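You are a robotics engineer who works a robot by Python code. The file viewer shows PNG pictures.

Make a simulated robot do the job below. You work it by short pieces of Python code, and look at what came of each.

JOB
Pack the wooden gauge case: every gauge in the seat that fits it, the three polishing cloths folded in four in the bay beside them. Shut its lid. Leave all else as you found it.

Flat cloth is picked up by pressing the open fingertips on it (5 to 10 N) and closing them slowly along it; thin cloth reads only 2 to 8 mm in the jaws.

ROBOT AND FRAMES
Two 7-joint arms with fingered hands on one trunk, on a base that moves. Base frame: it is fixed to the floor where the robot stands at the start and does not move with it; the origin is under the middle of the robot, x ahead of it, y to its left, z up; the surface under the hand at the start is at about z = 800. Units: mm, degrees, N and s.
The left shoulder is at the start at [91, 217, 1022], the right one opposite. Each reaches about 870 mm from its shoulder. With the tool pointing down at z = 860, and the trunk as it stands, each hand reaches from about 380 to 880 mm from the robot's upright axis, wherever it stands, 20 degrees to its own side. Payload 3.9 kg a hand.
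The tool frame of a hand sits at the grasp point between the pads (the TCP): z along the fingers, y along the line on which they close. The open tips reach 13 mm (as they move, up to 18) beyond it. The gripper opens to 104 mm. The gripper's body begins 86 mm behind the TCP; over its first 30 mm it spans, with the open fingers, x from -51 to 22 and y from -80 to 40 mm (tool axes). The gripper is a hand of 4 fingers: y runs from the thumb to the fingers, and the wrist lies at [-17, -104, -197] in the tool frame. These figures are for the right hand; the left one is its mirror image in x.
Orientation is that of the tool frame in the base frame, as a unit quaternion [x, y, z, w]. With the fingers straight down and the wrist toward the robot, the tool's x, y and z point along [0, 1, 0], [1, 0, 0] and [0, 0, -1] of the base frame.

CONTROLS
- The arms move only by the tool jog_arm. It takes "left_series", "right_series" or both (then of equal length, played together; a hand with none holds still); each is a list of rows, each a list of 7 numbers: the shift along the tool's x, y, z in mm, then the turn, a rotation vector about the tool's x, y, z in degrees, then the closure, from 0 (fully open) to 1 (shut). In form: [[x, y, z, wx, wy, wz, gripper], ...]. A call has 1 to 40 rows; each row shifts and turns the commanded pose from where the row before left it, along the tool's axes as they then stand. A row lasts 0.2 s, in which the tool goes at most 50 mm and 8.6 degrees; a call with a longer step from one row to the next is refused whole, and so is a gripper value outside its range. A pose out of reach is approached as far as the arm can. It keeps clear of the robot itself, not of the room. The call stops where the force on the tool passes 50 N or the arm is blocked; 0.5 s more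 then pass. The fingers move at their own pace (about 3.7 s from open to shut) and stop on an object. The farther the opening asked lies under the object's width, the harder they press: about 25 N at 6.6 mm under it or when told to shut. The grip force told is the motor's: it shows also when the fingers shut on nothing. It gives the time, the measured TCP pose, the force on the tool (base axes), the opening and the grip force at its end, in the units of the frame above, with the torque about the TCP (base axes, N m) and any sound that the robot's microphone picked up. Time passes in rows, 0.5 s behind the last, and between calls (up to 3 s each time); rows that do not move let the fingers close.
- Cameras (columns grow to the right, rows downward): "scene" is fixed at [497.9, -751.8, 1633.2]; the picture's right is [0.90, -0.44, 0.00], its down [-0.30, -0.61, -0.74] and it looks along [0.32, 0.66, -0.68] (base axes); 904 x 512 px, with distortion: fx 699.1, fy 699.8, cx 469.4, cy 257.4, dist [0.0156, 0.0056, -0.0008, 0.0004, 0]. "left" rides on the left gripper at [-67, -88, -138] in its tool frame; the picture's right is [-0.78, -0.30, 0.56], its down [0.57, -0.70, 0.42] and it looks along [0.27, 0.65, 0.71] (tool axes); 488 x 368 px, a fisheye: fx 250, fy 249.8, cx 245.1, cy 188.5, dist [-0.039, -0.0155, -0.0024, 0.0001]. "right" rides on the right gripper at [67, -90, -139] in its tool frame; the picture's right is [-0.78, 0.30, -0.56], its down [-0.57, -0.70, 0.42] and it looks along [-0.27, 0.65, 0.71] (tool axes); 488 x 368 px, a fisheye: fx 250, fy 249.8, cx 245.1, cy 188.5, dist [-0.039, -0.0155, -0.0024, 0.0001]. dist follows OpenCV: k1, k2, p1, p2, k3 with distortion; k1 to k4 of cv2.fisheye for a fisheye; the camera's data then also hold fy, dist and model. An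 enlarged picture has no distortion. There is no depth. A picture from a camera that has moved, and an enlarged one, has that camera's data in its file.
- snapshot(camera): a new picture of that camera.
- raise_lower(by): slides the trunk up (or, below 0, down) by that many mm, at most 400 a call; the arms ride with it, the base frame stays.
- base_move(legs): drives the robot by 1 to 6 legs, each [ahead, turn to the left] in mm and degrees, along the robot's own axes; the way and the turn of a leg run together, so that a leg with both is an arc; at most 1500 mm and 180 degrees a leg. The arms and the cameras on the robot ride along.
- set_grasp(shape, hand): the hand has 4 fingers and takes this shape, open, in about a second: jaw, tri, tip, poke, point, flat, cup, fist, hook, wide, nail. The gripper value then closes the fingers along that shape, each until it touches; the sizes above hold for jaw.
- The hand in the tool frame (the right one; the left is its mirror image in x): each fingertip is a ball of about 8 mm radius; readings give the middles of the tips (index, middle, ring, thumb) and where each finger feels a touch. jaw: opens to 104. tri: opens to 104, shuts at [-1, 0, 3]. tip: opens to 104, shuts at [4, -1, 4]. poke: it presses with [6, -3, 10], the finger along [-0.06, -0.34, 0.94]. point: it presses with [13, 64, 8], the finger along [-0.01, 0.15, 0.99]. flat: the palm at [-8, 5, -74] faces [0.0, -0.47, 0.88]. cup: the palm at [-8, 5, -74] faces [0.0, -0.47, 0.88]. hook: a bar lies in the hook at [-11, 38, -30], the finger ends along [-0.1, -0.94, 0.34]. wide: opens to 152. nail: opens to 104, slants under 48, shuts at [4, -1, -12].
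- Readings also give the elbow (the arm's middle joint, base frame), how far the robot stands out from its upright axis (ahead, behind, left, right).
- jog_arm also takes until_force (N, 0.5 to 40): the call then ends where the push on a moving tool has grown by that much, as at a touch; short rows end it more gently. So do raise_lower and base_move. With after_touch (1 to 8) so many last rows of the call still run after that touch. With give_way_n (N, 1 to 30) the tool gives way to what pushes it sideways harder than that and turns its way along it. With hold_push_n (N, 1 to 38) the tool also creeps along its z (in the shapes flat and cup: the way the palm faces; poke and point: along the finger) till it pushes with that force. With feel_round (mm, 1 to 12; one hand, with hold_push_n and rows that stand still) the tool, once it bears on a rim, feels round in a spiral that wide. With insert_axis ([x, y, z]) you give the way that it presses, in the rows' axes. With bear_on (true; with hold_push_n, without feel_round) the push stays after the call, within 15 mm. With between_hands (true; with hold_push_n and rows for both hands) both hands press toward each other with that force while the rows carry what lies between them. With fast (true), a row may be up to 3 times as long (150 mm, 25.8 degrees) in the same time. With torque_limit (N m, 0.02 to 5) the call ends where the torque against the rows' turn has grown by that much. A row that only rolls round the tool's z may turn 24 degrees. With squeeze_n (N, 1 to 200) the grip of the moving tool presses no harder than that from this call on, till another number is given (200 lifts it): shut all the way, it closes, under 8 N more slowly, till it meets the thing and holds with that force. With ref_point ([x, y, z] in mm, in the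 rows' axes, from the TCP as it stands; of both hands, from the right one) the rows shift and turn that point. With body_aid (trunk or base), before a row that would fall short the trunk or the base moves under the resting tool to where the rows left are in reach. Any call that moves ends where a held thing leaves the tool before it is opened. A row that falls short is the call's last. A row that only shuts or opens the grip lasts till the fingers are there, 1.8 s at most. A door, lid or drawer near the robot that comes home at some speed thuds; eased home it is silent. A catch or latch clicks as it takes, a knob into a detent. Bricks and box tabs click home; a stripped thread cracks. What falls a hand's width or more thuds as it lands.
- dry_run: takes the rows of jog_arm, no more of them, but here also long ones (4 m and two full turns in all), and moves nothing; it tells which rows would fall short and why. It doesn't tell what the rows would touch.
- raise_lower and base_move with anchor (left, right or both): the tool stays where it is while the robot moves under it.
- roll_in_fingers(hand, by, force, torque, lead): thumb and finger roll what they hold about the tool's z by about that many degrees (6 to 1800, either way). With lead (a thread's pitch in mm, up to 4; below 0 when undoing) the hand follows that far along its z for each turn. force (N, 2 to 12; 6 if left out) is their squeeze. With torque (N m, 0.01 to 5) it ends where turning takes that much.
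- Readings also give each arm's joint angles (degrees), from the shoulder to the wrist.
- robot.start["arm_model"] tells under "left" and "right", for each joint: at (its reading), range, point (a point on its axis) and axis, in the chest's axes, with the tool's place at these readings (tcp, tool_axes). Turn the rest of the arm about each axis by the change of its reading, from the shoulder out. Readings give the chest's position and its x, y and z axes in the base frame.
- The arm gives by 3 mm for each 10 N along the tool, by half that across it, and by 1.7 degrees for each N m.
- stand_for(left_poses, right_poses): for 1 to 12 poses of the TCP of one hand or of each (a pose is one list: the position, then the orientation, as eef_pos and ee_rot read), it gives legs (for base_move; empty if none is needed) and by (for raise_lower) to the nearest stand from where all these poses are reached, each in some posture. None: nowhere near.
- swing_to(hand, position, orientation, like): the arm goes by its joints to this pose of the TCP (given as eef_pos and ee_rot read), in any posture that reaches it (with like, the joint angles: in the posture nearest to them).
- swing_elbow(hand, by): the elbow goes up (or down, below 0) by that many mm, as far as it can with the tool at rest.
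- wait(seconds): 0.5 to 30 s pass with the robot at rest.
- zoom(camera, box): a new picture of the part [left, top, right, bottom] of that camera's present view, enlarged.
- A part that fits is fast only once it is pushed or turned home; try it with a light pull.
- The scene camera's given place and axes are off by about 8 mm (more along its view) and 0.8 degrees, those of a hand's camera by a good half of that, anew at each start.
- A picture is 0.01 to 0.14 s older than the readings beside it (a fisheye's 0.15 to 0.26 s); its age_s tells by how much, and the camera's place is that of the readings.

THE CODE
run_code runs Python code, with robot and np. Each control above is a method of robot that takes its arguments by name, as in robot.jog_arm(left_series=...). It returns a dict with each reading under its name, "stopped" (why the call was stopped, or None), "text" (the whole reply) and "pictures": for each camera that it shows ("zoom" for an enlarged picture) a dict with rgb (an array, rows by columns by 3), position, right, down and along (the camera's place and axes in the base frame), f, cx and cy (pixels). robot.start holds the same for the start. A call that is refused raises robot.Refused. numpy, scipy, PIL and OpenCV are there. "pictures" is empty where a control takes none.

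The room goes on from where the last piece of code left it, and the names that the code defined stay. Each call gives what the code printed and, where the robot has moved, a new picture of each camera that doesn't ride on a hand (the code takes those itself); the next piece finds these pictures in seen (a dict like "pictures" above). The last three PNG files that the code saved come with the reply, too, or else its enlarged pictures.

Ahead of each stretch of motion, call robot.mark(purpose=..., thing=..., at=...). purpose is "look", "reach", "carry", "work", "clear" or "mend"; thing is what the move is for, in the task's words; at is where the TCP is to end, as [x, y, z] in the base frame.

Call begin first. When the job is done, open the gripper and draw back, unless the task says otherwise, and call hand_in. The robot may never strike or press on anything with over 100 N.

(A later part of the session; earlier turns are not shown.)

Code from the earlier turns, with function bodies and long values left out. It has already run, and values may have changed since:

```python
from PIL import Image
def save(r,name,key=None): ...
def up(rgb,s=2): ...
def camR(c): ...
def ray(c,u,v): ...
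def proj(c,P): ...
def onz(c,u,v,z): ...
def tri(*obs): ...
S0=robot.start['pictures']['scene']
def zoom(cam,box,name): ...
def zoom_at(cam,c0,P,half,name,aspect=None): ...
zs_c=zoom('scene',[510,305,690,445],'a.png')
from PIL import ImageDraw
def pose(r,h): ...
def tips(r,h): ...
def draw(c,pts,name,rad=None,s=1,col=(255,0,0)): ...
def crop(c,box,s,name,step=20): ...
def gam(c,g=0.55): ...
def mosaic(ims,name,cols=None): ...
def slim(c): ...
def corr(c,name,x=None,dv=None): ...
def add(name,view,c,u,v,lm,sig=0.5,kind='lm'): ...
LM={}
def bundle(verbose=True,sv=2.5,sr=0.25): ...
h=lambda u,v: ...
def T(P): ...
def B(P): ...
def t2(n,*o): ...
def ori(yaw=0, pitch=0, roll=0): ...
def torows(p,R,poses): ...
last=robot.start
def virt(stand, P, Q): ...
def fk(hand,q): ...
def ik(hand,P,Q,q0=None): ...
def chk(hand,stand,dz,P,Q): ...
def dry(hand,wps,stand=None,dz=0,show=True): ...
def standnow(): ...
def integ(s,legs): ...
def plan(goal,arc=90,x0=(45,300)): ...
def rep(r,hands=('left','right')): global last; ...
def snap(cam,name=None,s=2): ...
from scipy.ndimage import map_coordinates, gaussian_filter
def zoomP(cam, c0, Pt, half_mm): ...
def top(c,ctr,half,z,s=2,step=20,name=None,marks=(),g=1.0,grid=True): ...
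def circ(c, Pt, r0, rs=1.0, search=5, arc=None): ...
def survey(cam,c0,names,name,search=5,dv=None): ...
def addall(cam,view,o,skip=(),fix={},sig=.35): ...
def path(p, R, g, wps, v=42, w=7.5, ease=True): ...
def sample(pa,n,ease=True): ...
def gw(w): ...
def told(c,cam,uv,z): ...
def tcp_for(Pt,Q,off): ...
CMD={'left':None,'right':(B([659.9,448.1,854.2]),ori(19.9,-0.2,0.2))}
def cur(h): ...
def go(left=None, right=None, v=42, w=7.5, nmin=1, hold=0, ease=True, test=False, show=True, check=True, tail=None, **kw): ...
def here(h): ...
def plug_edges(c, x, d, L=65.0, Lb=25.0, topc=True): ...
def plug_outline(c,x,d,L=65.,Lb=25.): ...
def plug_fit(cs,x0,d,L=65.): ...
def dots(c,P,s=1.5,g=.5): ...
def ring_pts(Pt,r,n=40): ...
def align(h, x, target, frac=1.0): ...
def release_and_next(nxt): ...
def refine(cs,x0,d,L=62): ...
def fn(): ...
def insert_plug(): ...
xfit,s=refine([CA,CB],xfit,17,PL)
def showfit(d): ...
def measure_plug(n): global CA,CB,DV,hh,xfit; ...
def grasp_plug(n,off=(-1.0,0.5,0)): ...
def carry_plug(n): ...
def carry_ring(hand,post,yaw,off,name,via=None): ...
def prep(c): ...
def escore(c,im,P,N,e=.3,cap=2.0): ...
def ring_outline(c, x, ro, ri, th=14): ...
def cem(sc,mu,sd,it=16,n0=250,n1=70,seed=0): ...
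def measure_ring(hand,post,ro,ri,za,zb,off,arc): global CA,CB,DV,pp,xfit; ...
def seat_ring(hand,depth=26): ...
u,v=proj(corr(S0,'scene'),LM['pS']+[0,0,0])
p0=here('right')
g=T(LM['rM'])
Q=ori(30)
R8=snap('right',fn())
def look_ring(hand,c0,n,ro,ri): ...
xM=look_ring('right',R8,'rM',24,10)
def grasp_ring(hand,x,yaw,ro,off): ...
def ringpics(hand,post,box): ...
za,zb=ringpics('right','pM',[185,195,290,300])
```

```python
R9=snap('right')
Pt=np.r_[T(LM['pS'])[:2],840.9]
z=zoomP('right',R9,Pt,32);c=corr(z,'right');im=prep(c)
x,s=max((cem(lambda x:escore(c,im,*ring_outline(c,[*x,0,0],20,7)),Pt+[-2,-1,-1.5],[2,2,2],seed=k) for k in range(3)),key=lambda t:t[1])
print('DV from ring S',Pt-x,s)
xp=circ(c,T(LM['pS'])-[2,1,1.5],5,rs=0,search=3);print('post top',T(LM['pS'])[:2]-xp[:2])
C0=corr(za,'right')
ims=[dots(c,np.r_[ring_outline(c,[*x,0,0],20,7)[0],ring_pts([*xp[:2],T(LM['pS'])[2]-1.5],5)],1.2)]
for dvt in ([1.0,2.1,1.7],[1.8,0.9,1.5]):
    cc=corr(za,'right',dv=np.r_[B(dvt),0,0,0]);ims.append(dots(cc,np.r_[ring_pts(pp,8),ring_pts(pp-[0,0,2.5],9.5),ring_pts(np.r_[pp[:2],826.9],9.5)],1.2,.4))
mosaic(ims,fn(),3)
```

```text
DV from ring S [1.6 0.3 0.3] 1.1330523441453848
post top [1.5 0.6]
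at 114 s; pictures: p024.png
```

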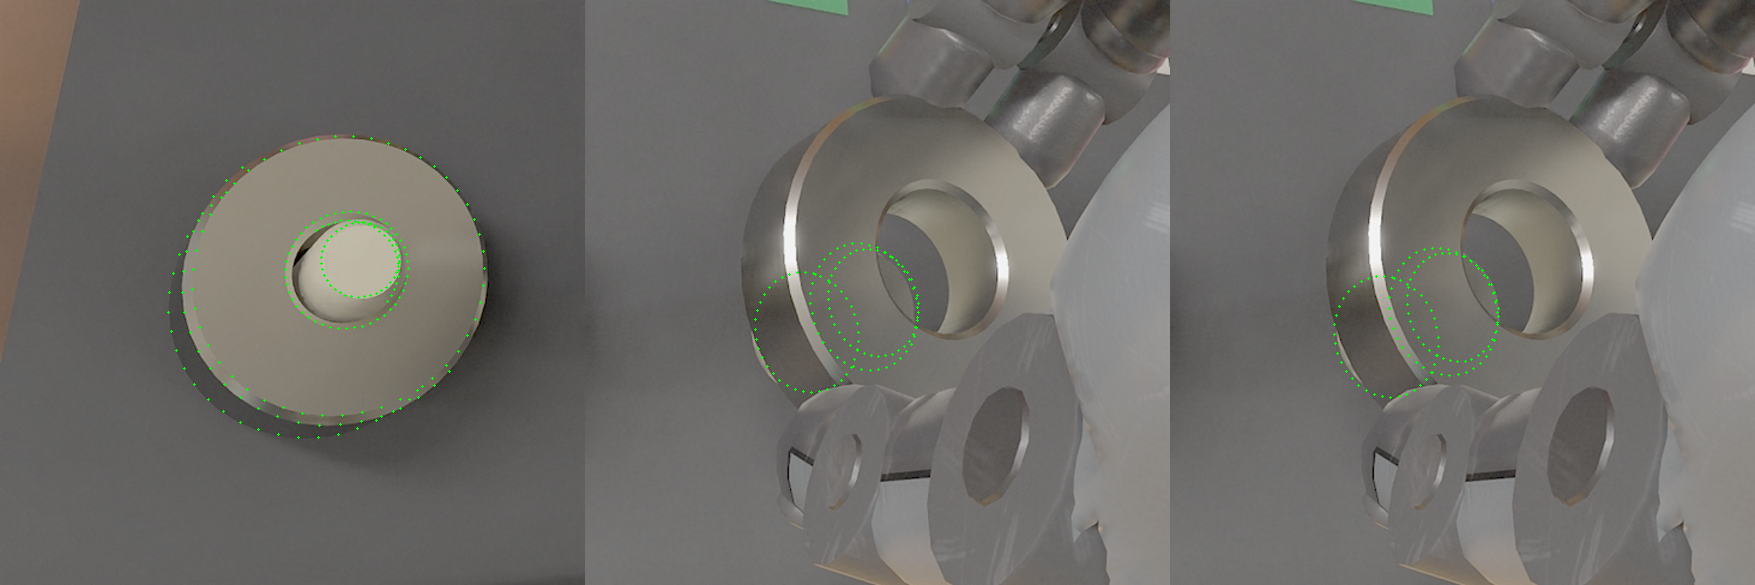

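```python
DV=np.r_[B([1.5,0.8,1.6]),0,0,0];xfit=np.r_[pp+[1.4,1.4,22.4],xfit[3:]]
d=seat_ring('right')
zb=zoom('scene',[510,325,620,420],fn())
c=corr(zs_c,'scene')
print('rim inner corner',T(onz(c,257,453,841)),T(onz(c,713,421,841)),'front',T(onz(c,179,40,827)),T(onz(c,179,40,841)))
s0=standnow()
for dh in (-25,-35,-45):
    print(dh,[np.round(chk('left',[s0[0],s0[1],s0[2]+dh],170,[929,50,z],ori(-40))[1:3]) for z in (840,900)])
print([np.round(chk('left',s0,170,[794,877,z],ori(y))[1:3]) for z in (811,900) for y in (0,20)])
```

```text
t=114.5 stopped: None
  right T [927.2 123.5 861.6] ypr [-27.9   1.1   0.6] F [-0.5 -0.1 -1.2] w 38.5 gf 15.2 {'right_touch': [[6.5, 20.8, 3.7], [-11.0, 21.7, 4.4], None, [-0.8, -23.1, 2.6]]}
t=116.8 stopped: stopped in row 7 (right hand): the force on the tool changed by as much as was asked; the commanded pose now lies on the row's line, as far along as the tool got
  right T [927.  122.2 838.8] ypr [-27.9   1.    0.6] F [-0.1 -0.4 -0.5] w 38.5 gf 14.3 {'right_touch': [[7.2, 20.9, 4.1], [-10.5, 21.5, 4.1], None, [-0.1, -23.6, 3.8]]}
   stopped in row 7 (right hand) the force on the tool changed by as much as was asked; the commanded pose now lies on the row's line, as far along as the tool got
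  > ["stopped in row 7 (right hand): the force on the tool changed by as much as was asked; the commanded pose now lies on the row's line, as far along as the tool got"]
went down 22.800000000000068
rim inner corner [885.6   7.  841. ] [1053.6    5.7  841. ] front [889.3 223.3 827. ] [886.8 210.5 841. ]
-25 [array([ 0., 31.]), array([ 0., 37.])]
-35 [array([ 0., 51.]), array([ 0., 57.])]
-45 [array([ 0., 61.]), array([ 0., 58.])]
[array([ 0., 40.]), array([ 0., 38.]), array([ 0., 34.]), array([ 0., 31.])]
at 117 s; pictures: scene, p025.png
```

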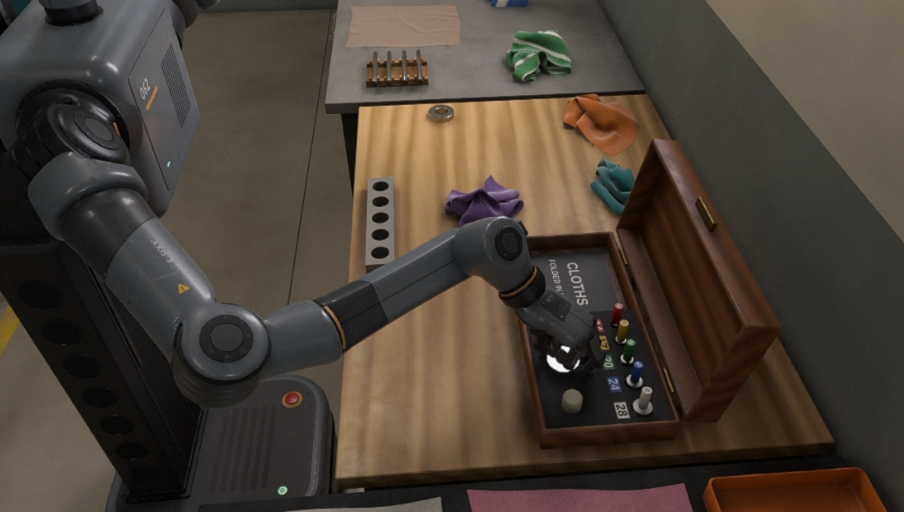

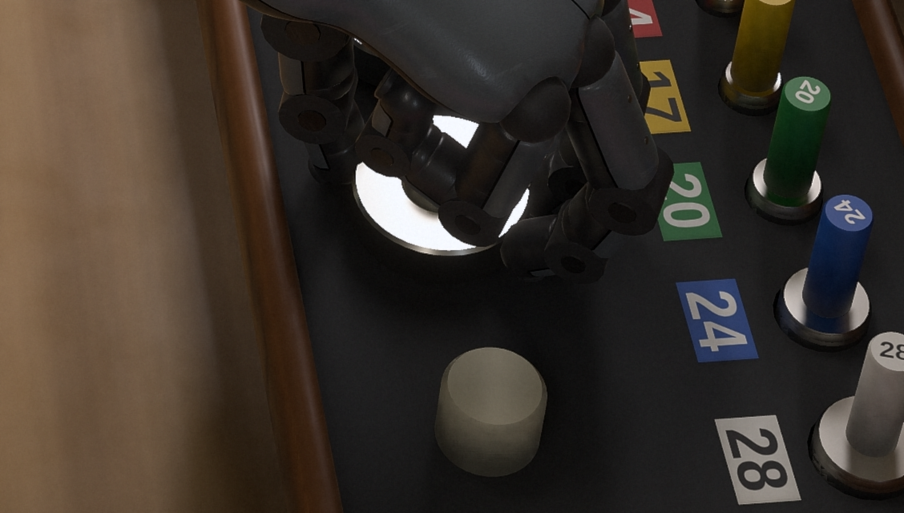

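```python
p0=here('right');g=T(LM['rL']);Q=ori(5)
robot.mark(purpose='clear',thing='middle ring gauge',at=B([770,150,1000]).tolist())
go(right=[(None,None,gw(50))])
robot.mark(purpose='reach',thing='large ring gauge',at=B([g[0],g[1],812]).tolist())
rep(robot.set_grasp(shape='tri',hand='left'),('left',))
CMD['left']=None
go(right=[(p0+[0,0,30],None,None),(p0+[-40,5,90],None,None),([770,150,1000],ori(0),None)],
   left=[([830,720,1080],Q,gw(90)),([g[0],g[1]-5,890],Q,gw(80)),([g[0],g[1],850],Q,gw(80))],hold=1)
L2=snap('left',fn())
xL=look_ring('left',L2,'rL',29,14)
zs6=zoom('scene',[390,60,490,135],'tmp.png');draw(gam(corr(zs6,'scene')),tips(last,'left'),fn(),8)
```

```text
t=118.2 stopped: None
  right T [926.5 123.  838.2] ypr [-27.9   1.1   0.6] F [-0.3 -0.   0.5] w 50.0 gf 0.1 {'right_mean force': [-0.14, -0.06, 0.37]}
t=119.2 stopped: None
  left T [ 849.2  538.9 1249.3] ypr [ 0.6  0.1 -0.1] F [0.3 0.6 0.1] w 104.0 gf 0.1 {}
t=122.7 stopped: None
  left T [792.5 876.1 849.3] ypr [ 4.9 -0.1 -0.2] F [ 0.3  0.4 -0.3] w 80.7 gf 0.1 {}
  right T [769.5 150.6 999.5] ypr [-0.1  0.2  0. ] F [ 0.1 -0.1  0.1] w 50.0 gf 0.0 {}
rL told [792.7 874.1 811.7] minus true [-0.1 -2.7 -0.9] 0.8
at 123 s; pictures: scene, p027.png, tmp.png, p028.png
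```

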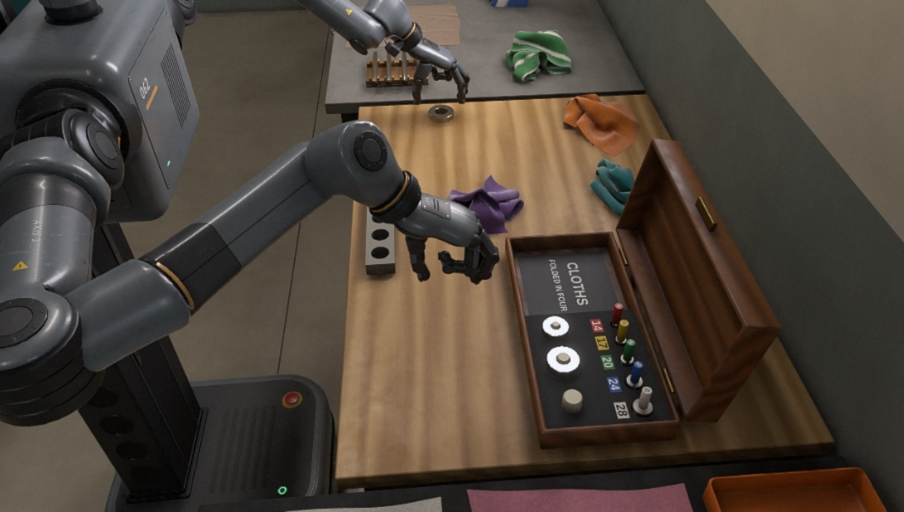

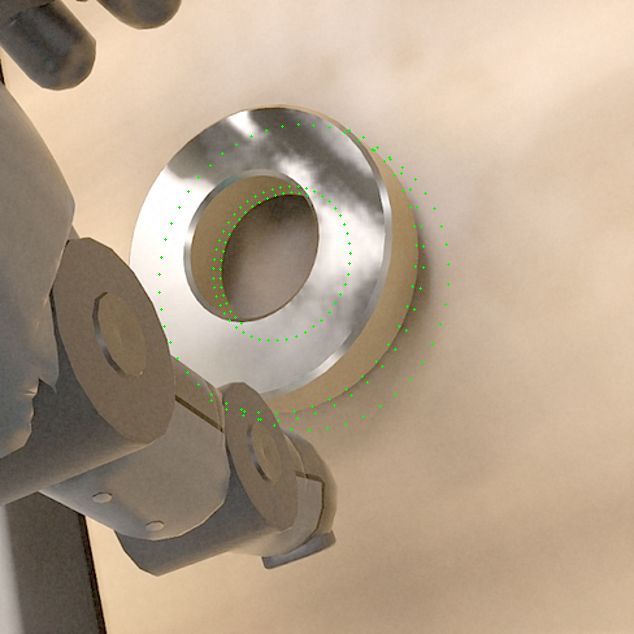

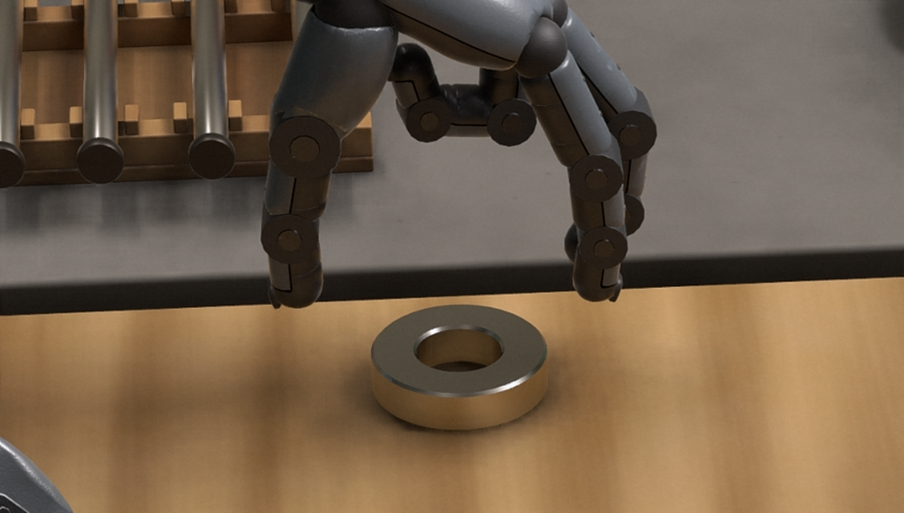

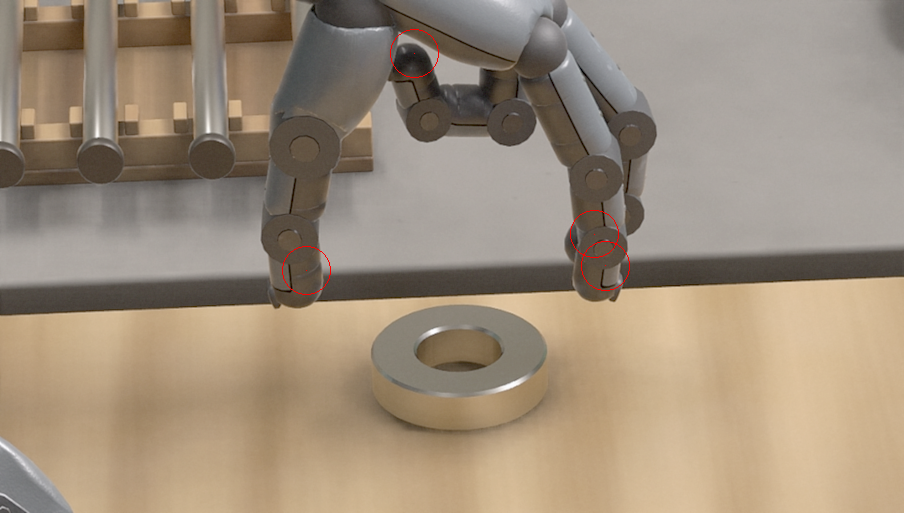

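```python
def look_ring(hand,c0,n,ro,ri,guess):
    Pt=T(LM[n]);z=zoomP(hand,c0,Pt+guess,ro+14);c=corr(z,hand);im=prep(c)
    x,s=max((cem(lambda x:escore(c,im,*ring_outline(c,[*x,0,0],ro,ri)),Pt+guess,[2.5,2.5,2.5],seed=k) for k in range(5)),key=lambda t:t[1])
    print(n,'told',x,'minus true',x-Pt,round(s,2));dots(c,ring_outline(c,[*x,0,0],ro,ri)[0],1.3).save(fn());return x
xL=look_ring('left',L2,'rL',29,14,np.array([3,2,4.]))
```

```text
rL told [796.  876.5 817.7] minus true [ 3.2 -0.2  5.1] 1.22
at 123 s; pictures: p029.png
```

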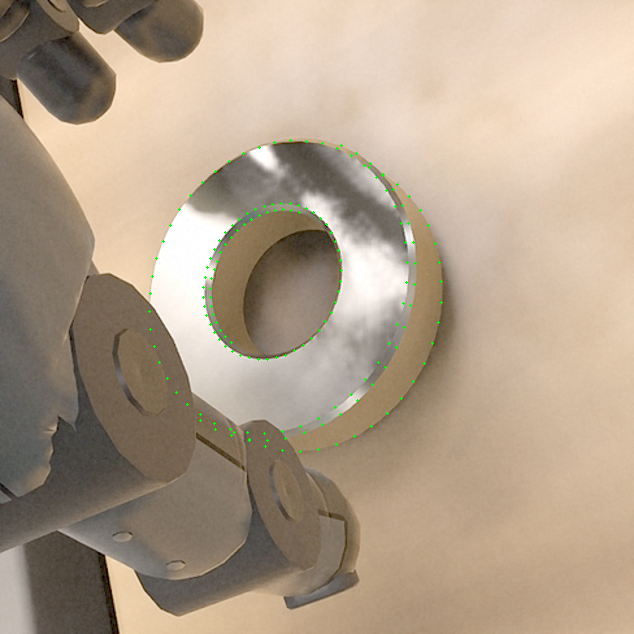

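```python
grasp_ring('left',xL,5,29,[1.5,0.5,0])
pp=T(LM['pL']);Q=ori(-36);P=tcp_for([pp[0]+2,pp[1],873],Q,[1.5,0,0]);p0=here('left')
robot.mark(purpose='carry',thing='large ring gauge',at=B([P[0],P[1],845]).tolist())
go(left=[(p0+[0,0,25],None,None),(p0+[-5,-50,85],ori(2),None),([780,740,925],ori(0),None)],v=36)
rep(robot.base_move(legs=[[0,-32]]));CMD['left']=CMD['right']=None
go(left=[([905,200,920],Q,None),(P+[-3,25,16],Q,None),(P,Q,None)],v=36,hold=1)
L3=snap('left',fn())
za,zb=ringpics('left','pL',[195,190,305,305])
Image.fromarray(za['rgb']).save(fn());Image.fromarray(zb['rgb']).save(fn())
```

```text
t=123.5 stopped: None
  left T [795.  875.7 827.2] ypr [ 4.9 -0.1  0.2] F [ 0.6 -0.1  0.5] w 71.4 gf 0.0 {}
t=124.2 stopped: None
  left T [795.6 875.3 817.4] ypr [ 4.8 -0.   0.3] F [0.3 0.3 0.3] w 69.6 gf 0.0 {}
t=125.9 stopped: None
  left T [795.7 875.5 817.5] ypr [ 4.9 -0.   0.3] F [0.3 0.1 0. ] w 48.8 gf 14.9 {'left_mean force': [0.52, -0.01, 0.2], 'left_touch': [[-8.1, 26.4, 3.4], [10.6, 27.6, 3.7], None, [2.1, -28.8, 2.9]]}
t=127.6 stopped: None
  left T [780.4 740.  925.6] ypr [ 0.3  0.3 -0. ] F [ 0.3  0.6 -2. ] w 48.5 gf 15.2 {'left_touch': [[-8.3, 26.5, 4.3], [9.5, 26.6, 3.1], None, [1.1, -29.2, 3.3]]}
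t=129.9 stopped: None
  left T [876.2 417.  924.9] ypr [-31.2   0.1   0.3] F [ 0.1  0.1 -2.1] w 48.5 gf 15.5 {'left_touch': [[-8.0, 26.5, 4.0], [10.1, 25.2, 3.7], None, [1.0, -29.1, 2.6]]}
  right T [558.9 -80.7 998.6] ypr [-31.7   0.3   0. ] F [0.  0.  0.1] w 50.0 gf 0.1 {}
t=132.7 stopped: None
  left T [929.1  49.8 873.4] ypr [-36.   -0.3  -0. ] F [ 0.4  0.3 -1.9] w 48.1 gf 15.2 {'left_touch': [[-8.3, 26.3, 3.6], [10.3, 26.1, 3.9], None, [1.2, -28.7, 3.2]]}
at 133 s; pictures: scene, p030.png, p031.png, p032.png
```

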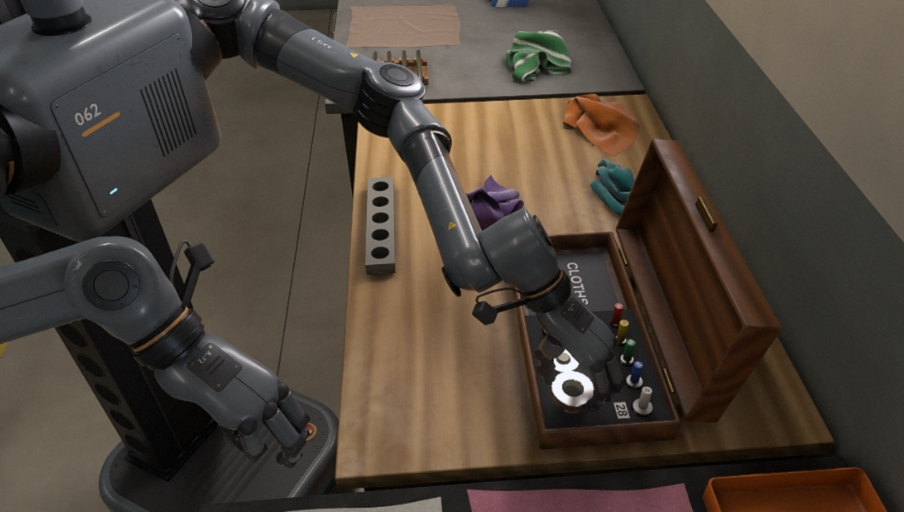

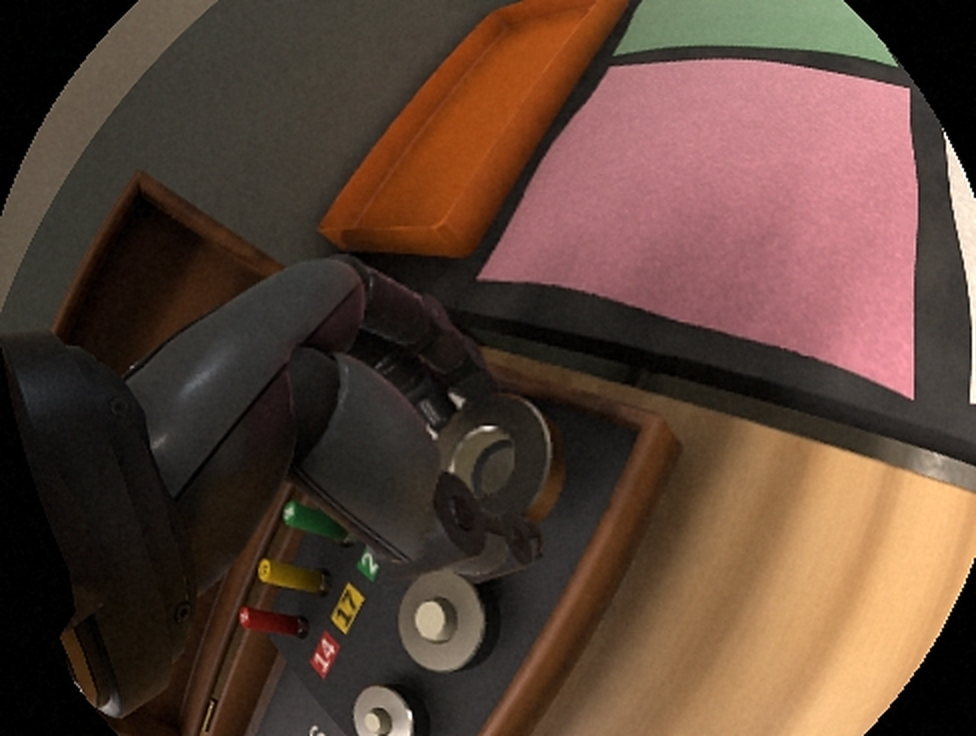

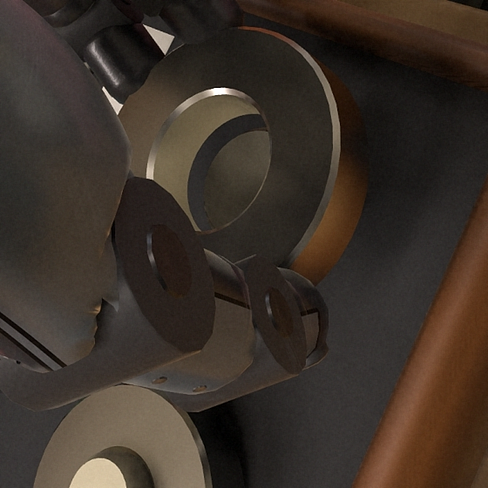

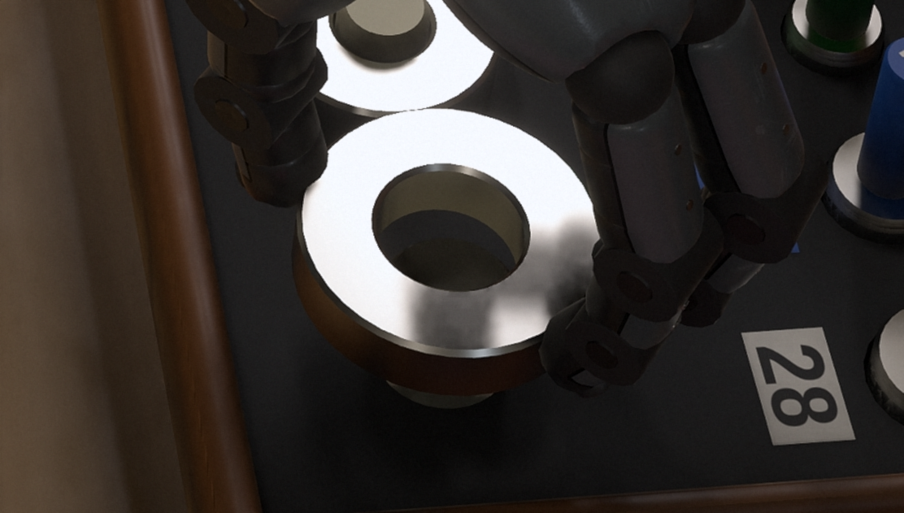

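```python
Pt=np.r_[T(LM['pM'])[:2],840.9]
z=zoomP('left',L3,Pt,38);c=corr(z,'left');im=prep(c)
x,s=max((cem(lambda x:escore(c,im,*ring_outline(c,[*x,0,0],24,10)),Pt+[2,0,4],[2.5,2.5,2.5],seed=k) for k in range(4)),key=lambda t:t[1])
dvt=Pt-x;print('DV from ring M',dvt,s)
xp=circ(c,T(LM['pM'])-dvt,8,rs=0,search=3);print('post top',T(LM['pM'])[:2]-xp[:2])
dvt[:2]=T(LM['pM'])[:2]-xp[:2]
i0=dots(c,np.r_[ring_outline(c,[*x,0,0],24,10)[0],ring_pts([*xp[:2],T(LM['pM'])[2]-dvt[2]],8)],1.05)
C0=corr(za,'left');CB=corr(zb,'scene');ia,ib=prep(C0),prep(CB)
p,R=pose(last,'left')
xh,s1=max((cem(lambda x:escore(C0,ia,*ring_outline(C0,x,29,14)),[*T(p+R@[1.5,0,0]),0,0],[1.5,1.5,1.5,.04,.04],seed=k) for k in range(3)),key=lambda t:t[1])
print('in hand',R.T@(B(xh[:3])-p),np.degrees(xh[3:]),s1,'off',xh[:3]+dvt-pp)
xs,s2=cem(lambda x:escore(CB,ib,*ring_outline(CB,np.r_[x[:2],xh[2]+dvt[2],x[2:]],29,14)),[*(xh[:2]+dvt[:2]),*xh[3:]],[1.5,1.5,.02,.02])
print('scene off',xs[:2]-pp[:2],np.degrees(xs[2:]),s2)
DV=np.r_[B(dvt),0,0,0];CA=corr(za,'left',dv=DV);xfit=np.r_[xh[:3]+dvt,xh[3:]]
ims=[dots(c,np.r_[ring_outline(c,xfit,29,14)[0],ring_pts(pp,12),ring_pts(np.r_[pp[:2],826.9],13.5)],s) for c,s in ((CA,1.05),(CB,1))]
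mosaic([i0,ims[0],ims[1].crop((196,0,708,512))],fn(),3)
```

```text
DV from ring M [-3.3  0.3 -6.9] 1.1040378783159235
post top [-2.7  1.2]
in hand [0.6 0.8 1.2] [-0.  0.] 1.0051604426394005 off [-1.3  0.4 18.1]
scene off [-1.6  1.1] [ 0.4 -0.2] 1.251571676880166
at 133 s; pictures: p033.png
```

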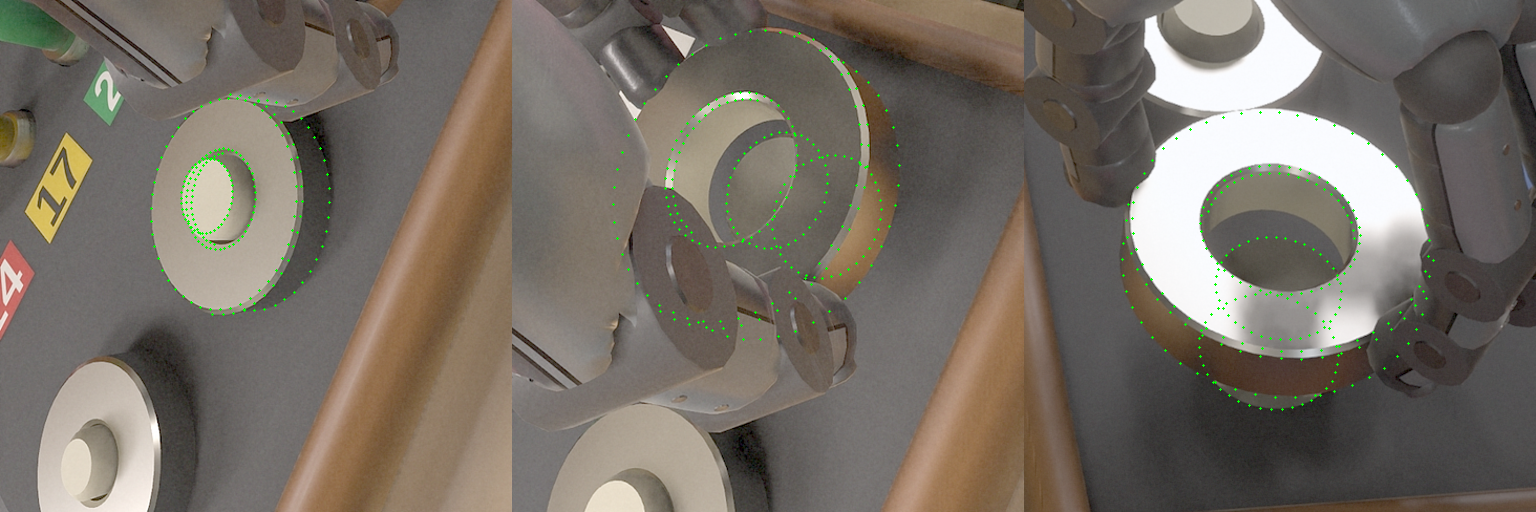

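```python
xfit=np.r_[pp+[-1.4,0.6,18.3],0.003,0]
d=seat_ring('left')
zb=zoom('scene',[515,350,625,430],fn())
```

```text
t=133.8 stopped: None
  left T [930.5  48.6 871.3] ypr [-36.    0.2   0.2] F [ 0.3  0.  -2. ] w 48.1 gf 14.8 {'left_touch': [[-7.5, 25.6, 3.6], [9.9, 25.8, 4.1], None, [1.1, -29.6, 2.3]]}
t=135.9 stopped: stopped in row 7 (left hand): the force on the tool changed by as much as was asked; the commanded pose now lies on the row's line, as far along as the tool got
  left T [931.  49. 848.] ypr [-36.    0.2   0.2] F [ 0.6  0.7 -1.3] w 47.7 gf 15.0 {'left_touch': [[-7.9, 25.4, 4.4], [10.0, 26.3, 4.2], None, [1.1, -28.2, 3.0]]}
   stopped in row 7 (left hand) the force on the tool changed by as much as was asked; the commanded pose now lies on the row's line, as far along as the tool got
  > ["stopped in row 7 (left hand): the force on the tool changed by as much as was asked; the commanded pose now lies on the row's line, as far along as the tool got"]
went down 23.299999999999955
at 136 s; pictures: scene, p034.png
```

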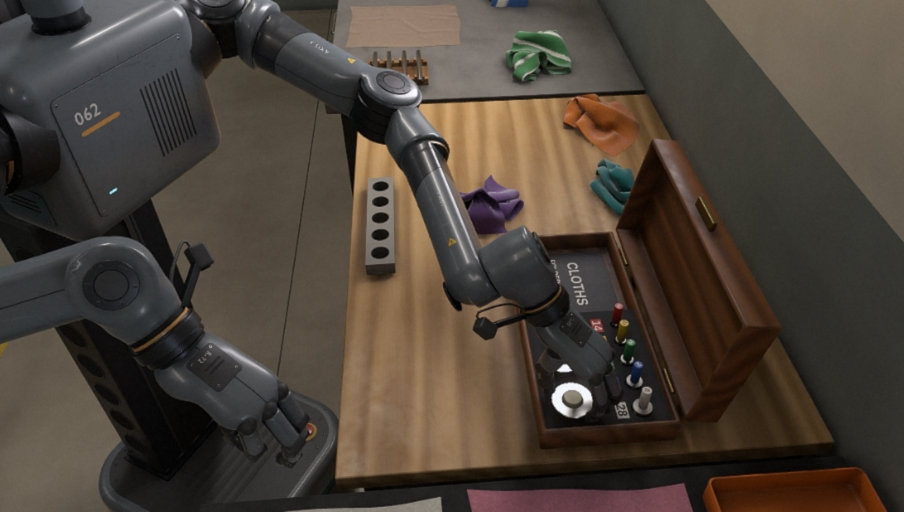

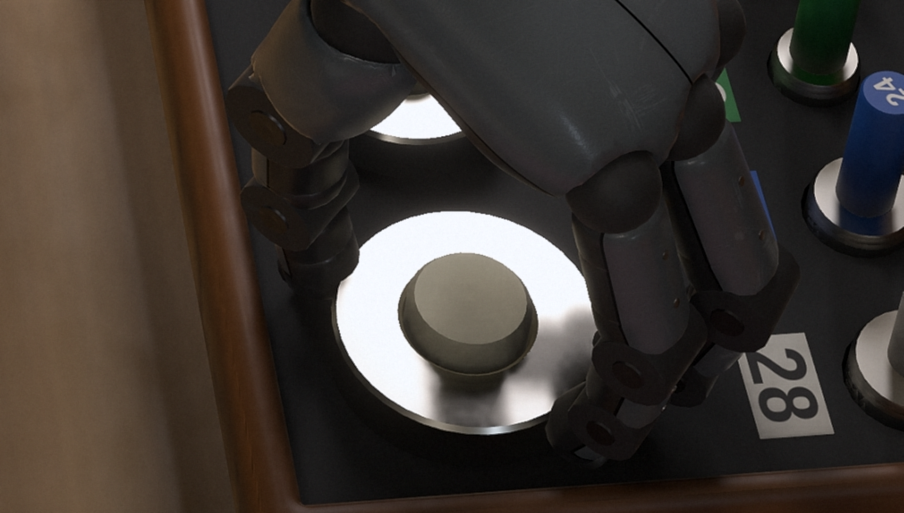

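```python
def relpose(x,y,z,yaw=0):
    s=standnow();a=np.radians(s[2])
    return np.array([s[0]+x*np.cos(a)-y*np.sin(a),s[1]+x*np.sin(a)+y*np.cos(a),z]),ori(s[2]+yaw)
p0=here('left');P,Q=relpose(520,80,1000,0)
robot.mark(purpose='clear',thing='large ring gauge',at=B(P).tolist())
go(left=[(None,None,gw(60))])
go(left=[(p0+[0,0,30],None,None),(p0+[-25,20,80],None,None),(P,Q,gw(50))])
zb=zoom('scene',[510,290,690,445],fn())
legs=plan([330,650,0],50,(105,180));print(legs)
robot.mark(purpose='reach',thing='purple polishing cloth',at=B([856,521,830]).tolist())
rep(robot.base_move(legs=legs));CMD['left']=CMD['right']=None;print(standnow())
L4=snap('left',fn());R10=snap('right',fn())
```

```text
t=137.2 stopped: None
  left T [930.4  49.  848.1] ypr [-36.    0.3   0.2] F [0.7 0.3 0.4] w 59.9 gf 0.0 {'left_mean force': [0.78, 0.09, -0.28], 'left_touch': [[-14.5, 43.8, 6.5], None, None, [-2.6, -48.0, 4.5]]}
t=139.5 stopped: None
  left T [ 746.4  213.9 1000.2] ypr [-30.8   0.   -0.3] F [ 0.5 -0.1  0. ] w 50.3 gf 0.0 {}
[[50.0, 119.6910997124268], [188.05925887591502, 0.0], [50.0, -88.9910997124268]]
t=149.9 stopped: None
  left T [ 856.2  715.1 1000. ] ypr [-1.4 -0.2 -0.1] F [0.5 0.2 0. ] w 50.0 gf 0.1 {}
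  right T [837.4 366.1 999.1] ypr [-2.2  0.2  0. ] F [-0.1  0.1  0.3] w 50.0 gf 0.1 {}
[338.  643.8  -1.4]
at 150 s; pictures: scene, p035.png, p036.png, p037.png
```

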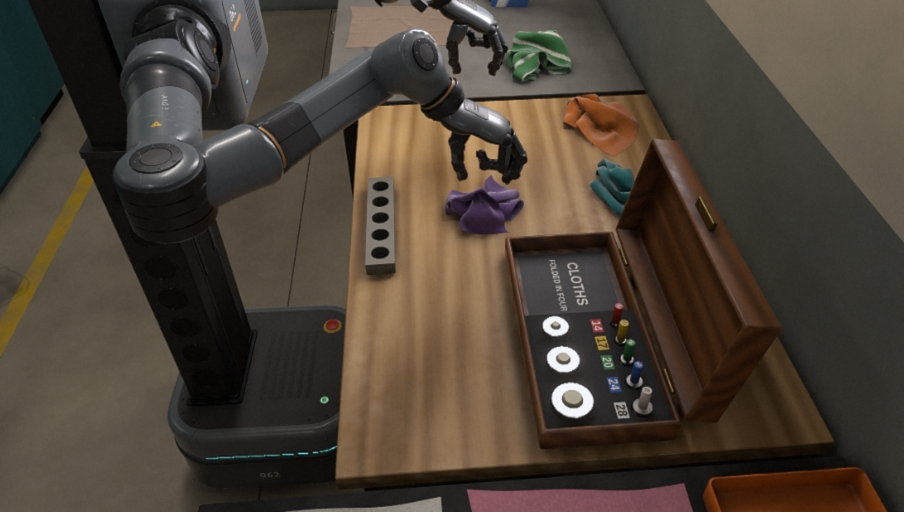

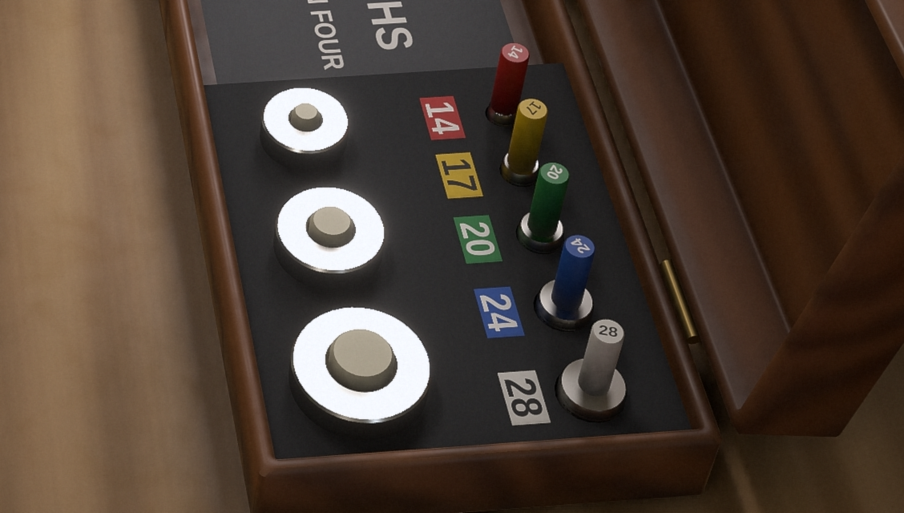

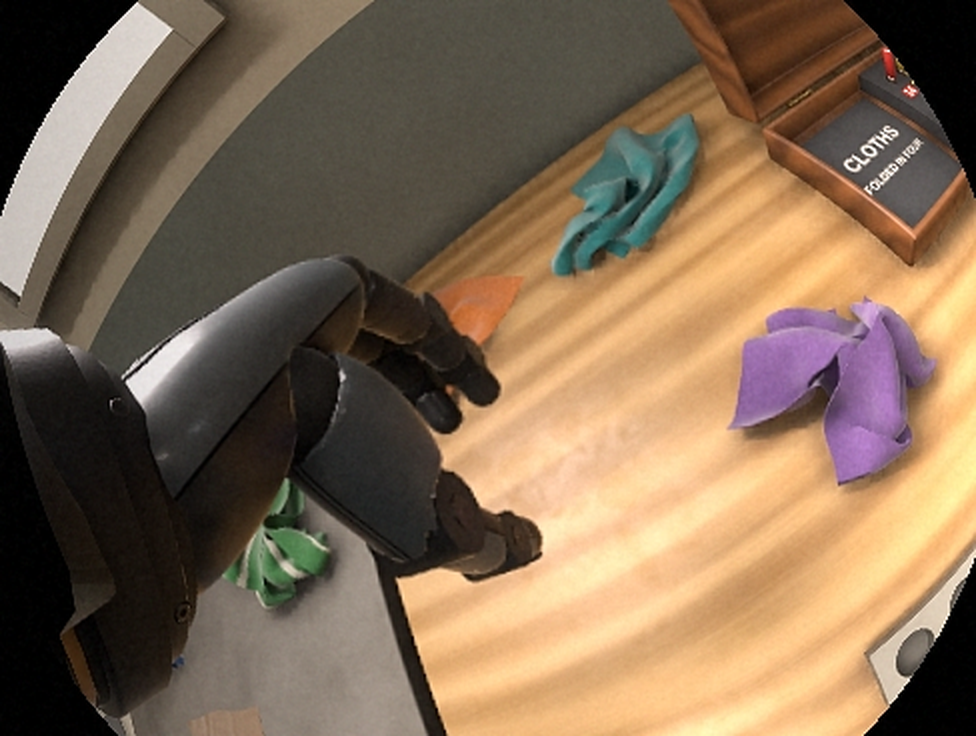

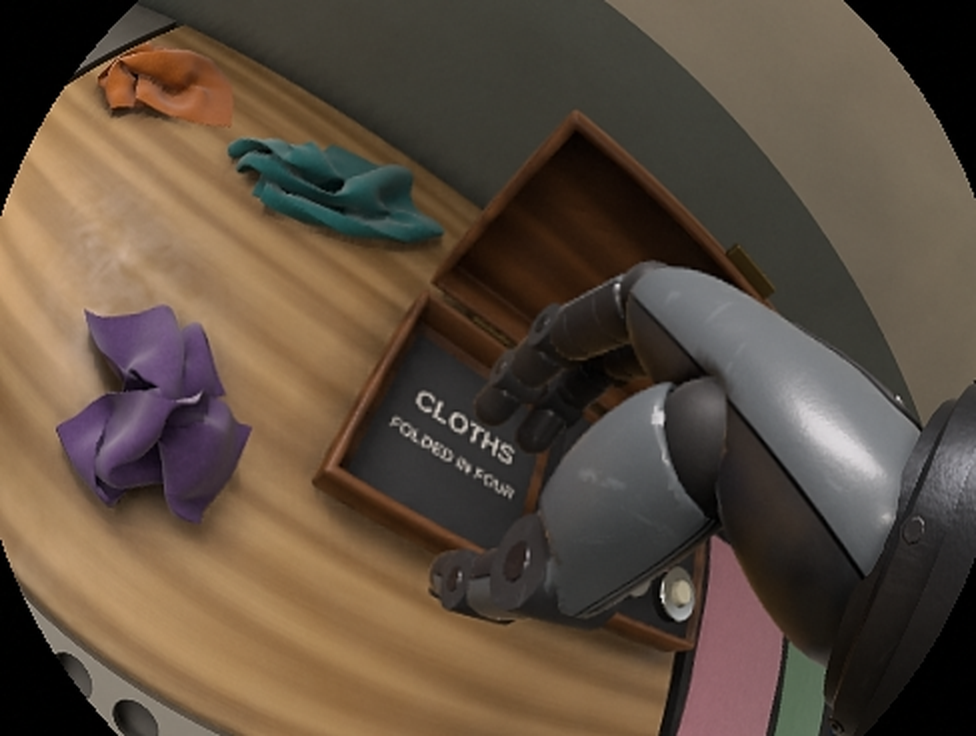

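```python
DVH={'left':np.r_[B([-3,0.5,-5.5]),0,0,0],'right':np.r_[B([2,0,2]),0,0,0],'scene':None}
def cview(cam,ctr,half,z=815):
    c0=snap(cam) if cam!='scene' else S0
    zc=zoomP(cam,c0,[ctr[0],ctr[1],z],half)
    return corr(zc,cam,dv=DVH[cam])
def big(c,name,s=2,g=.7):
    im=Image.fromarray(gam(c,g)['rgb']);im=im.resize((int(im.width*s),int(im.height*s)),Image.BICUBIC);im.save(name)
cl=cview('left',(855,530),110);cr=cview('right',(855,530),110);cs=cview('scene',(855,530),115,825)
big(cl,fn());big(cr,fn());big(cs,fn(),1.3)
```

```text
at 150 s; pictures: p038.png, p039.png, p040.png
```

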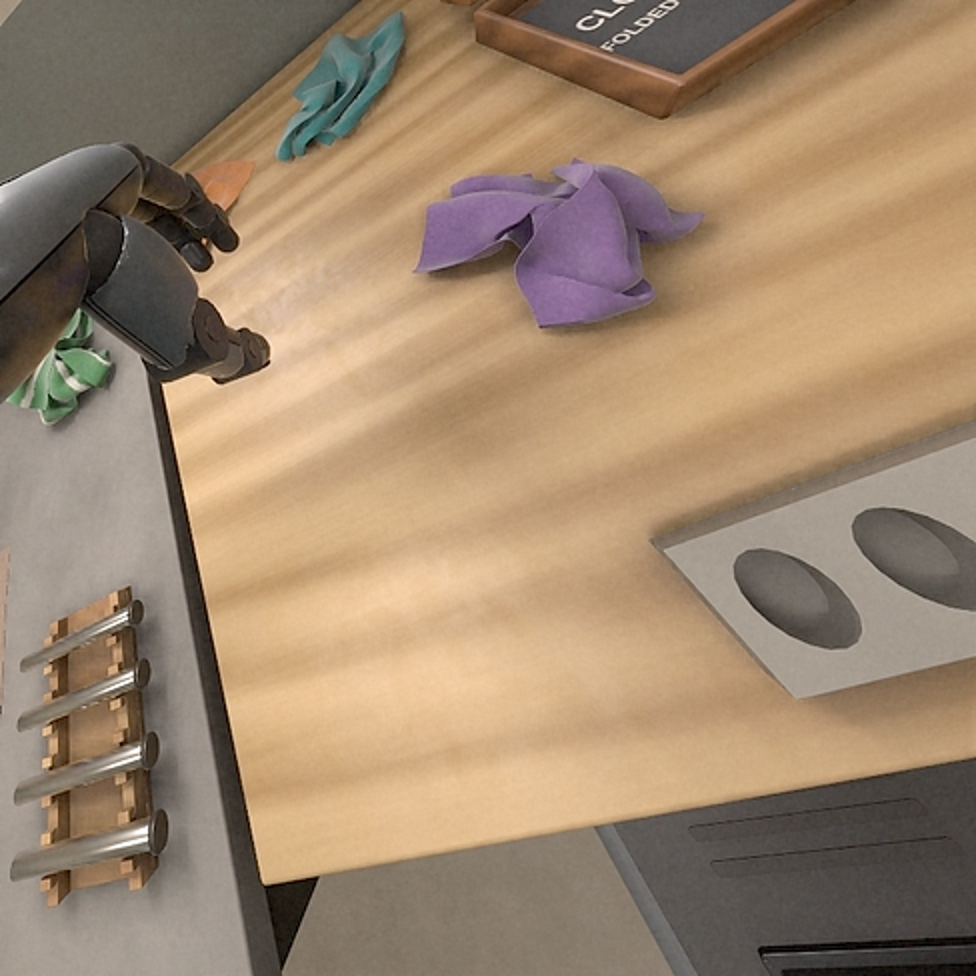

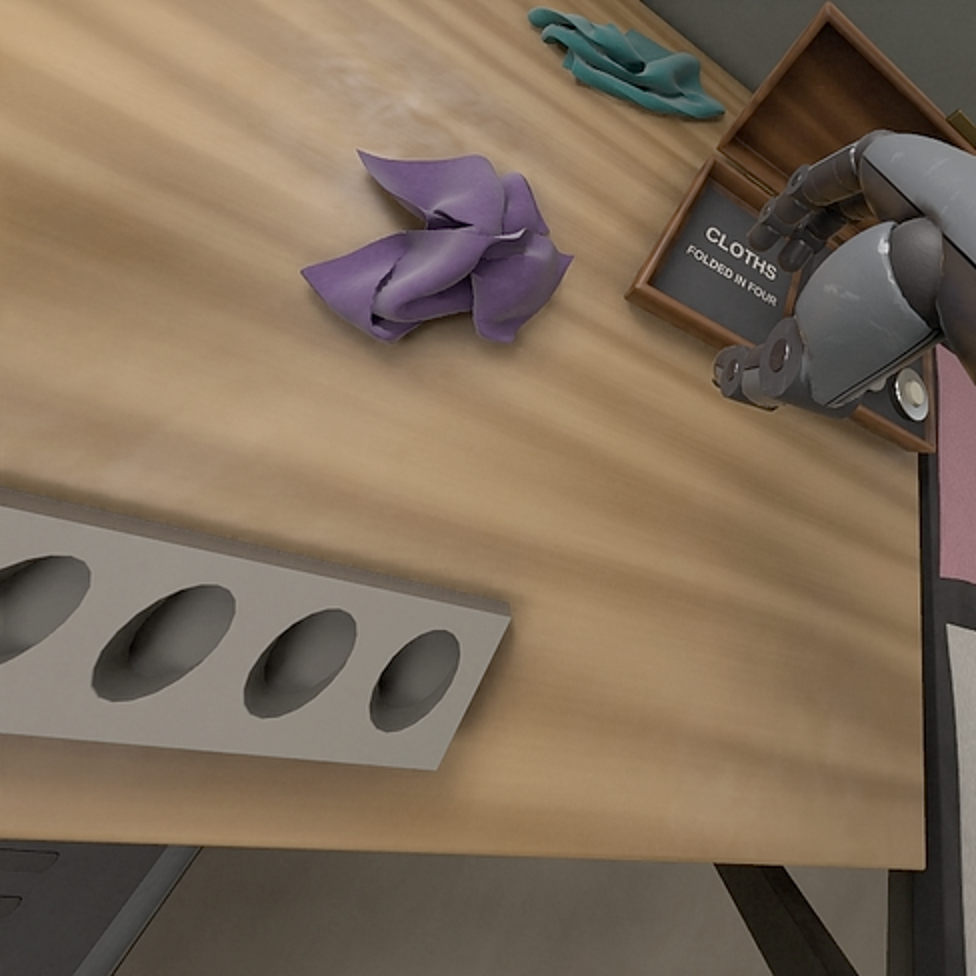

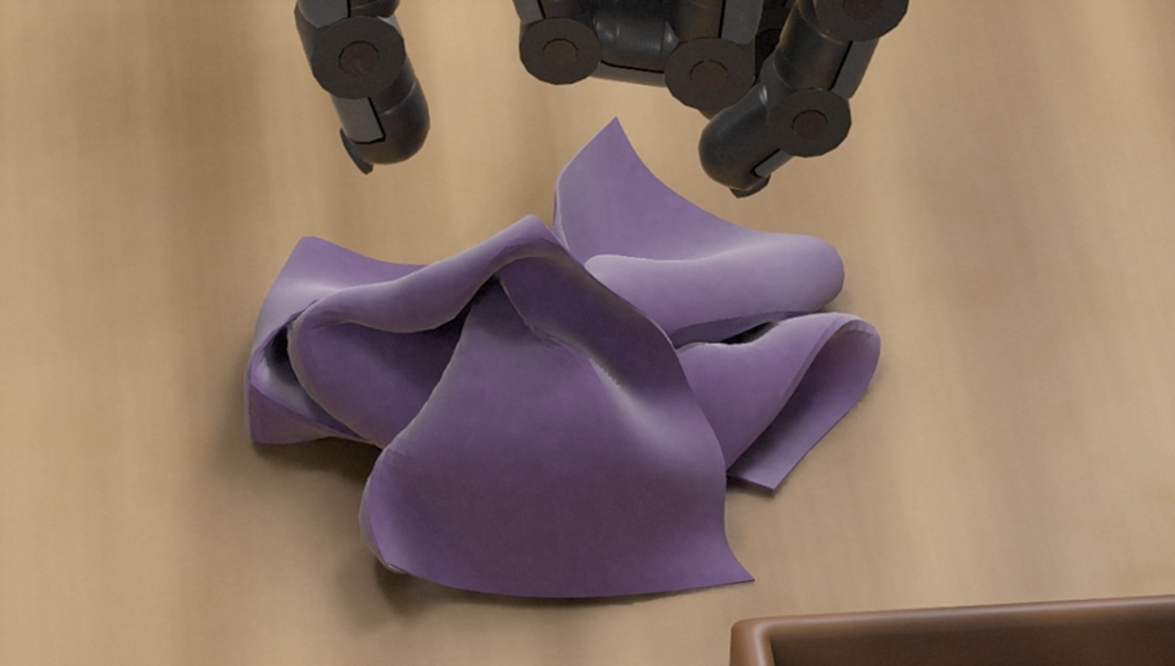

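```python
def look(cam,tgt,half,size=800,tile=64,c0=None,up_=None):
    c0=c0 or (snap(cam) if cam!='scene' else S0)
    cc=corr(c0,cam,dv=DVH[cam]);o=cc['position'];al=B(tgt)-o;dist=np.linalg.norm(al);al/=dist
    upv=B(up_ if up_ is not None else ([0,0,1.] if al[2]>-.93 else [1.,0,0]))
    rt=np.cross(al,upv);rt/=np.linalg.norm(rt);dn=np.cross(al,rt)
    f=size/2/half*dist;V=dict(position=o,right=rt,down=dn,along=al,f=f,cx=size/2-.5,cy=size/2-.5)
    yy,xx=np.mgrid[:size,:size];D=o+100*(al+((xx.ravel()-V['cx'])/f)[:,None]*rt+((yy.ravel()-V['cy'])/f)[:,None]*dn)
    uv=proj(cc,D);H,W=c0['rgb'].shape[:2];out=np.zeros((size*size,3),np.uint8)
    ok=(uv[:,0]>=0)&(uv[:,0]<W-1)&(uv[:,1]>=0)&(uv[:,1]<H-1)
    if cam=='scene': tile=max(tile,150)
    x0,y0=np.floor(uv[ok].min(0));x1,y1=np.ceil(uv[ok].max(0))+1
    nx=int(np.ceil((x1-x0)/tile));ny=int(np.ceil((y1-y0)/(tile*(.6 if cam=='scene' else 1))))
    xs=np.linspace(x0,x1,nx+1);ys=np.linspace(y0,y1,ny+1)
    for i in range(nx):
        for j in range(ny):
            m=ok&(uv[:,0]>=xs[i])&(uv[:,0]<xs[i+1])&(uv[:,1]>=ys[j])&(uv[:,1]<ys[j+1])
            if m.sum()<20: continue
            box=[max(0,xs[i]-2),max(0,ys[j]-2),min(W,xs[i+1]+3),min(H,ys[j+1]+3)]
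            try: z=robot.zoom(camera=cam,box=[int(b) for b in box])['pictures']['zoom'];zc=corr(z,cam,dv=DVH[cam])
            except robot.Refused as e: zc=cc
            q=np.atleast_2d(proj(zc,D[m]))
            out[m]=np.stack([map_coordinates(zc['rgb'][...,k],[q[:,1],q[:,0]],order=1,mode='nearest') for k in range(3)],1)
    V['rgb']=out.reshape(size,size,3);return V
def show(V,pts=(),g=.7,name=True,ticks=True):
    im=Image.fromarray(gam(V,g)['rgb']).copy();d=ImageDraw.Draw(im)
    for k,P in enumerate(pts):
        u,v=proj(V,B(P));d.ellipse([u-4,v-4,u+4,v+4],outline=(255,0,0));d.text((u+6,v-6),str(k),fill=(255,0,0))
    if name: im.save(fn())
    return im
import time;t0=time.time()
VL=look('left',[855,525,820],115);VR=look('right',[855,525,820],115);VS=look('scene',[855,525,820],115)
print(time.time()-t0)
show(VL);show(VR);show(VS)
```

```text
10.906092405319214
at 150 s; pictures: p041.png, p042.png, p043.png
```

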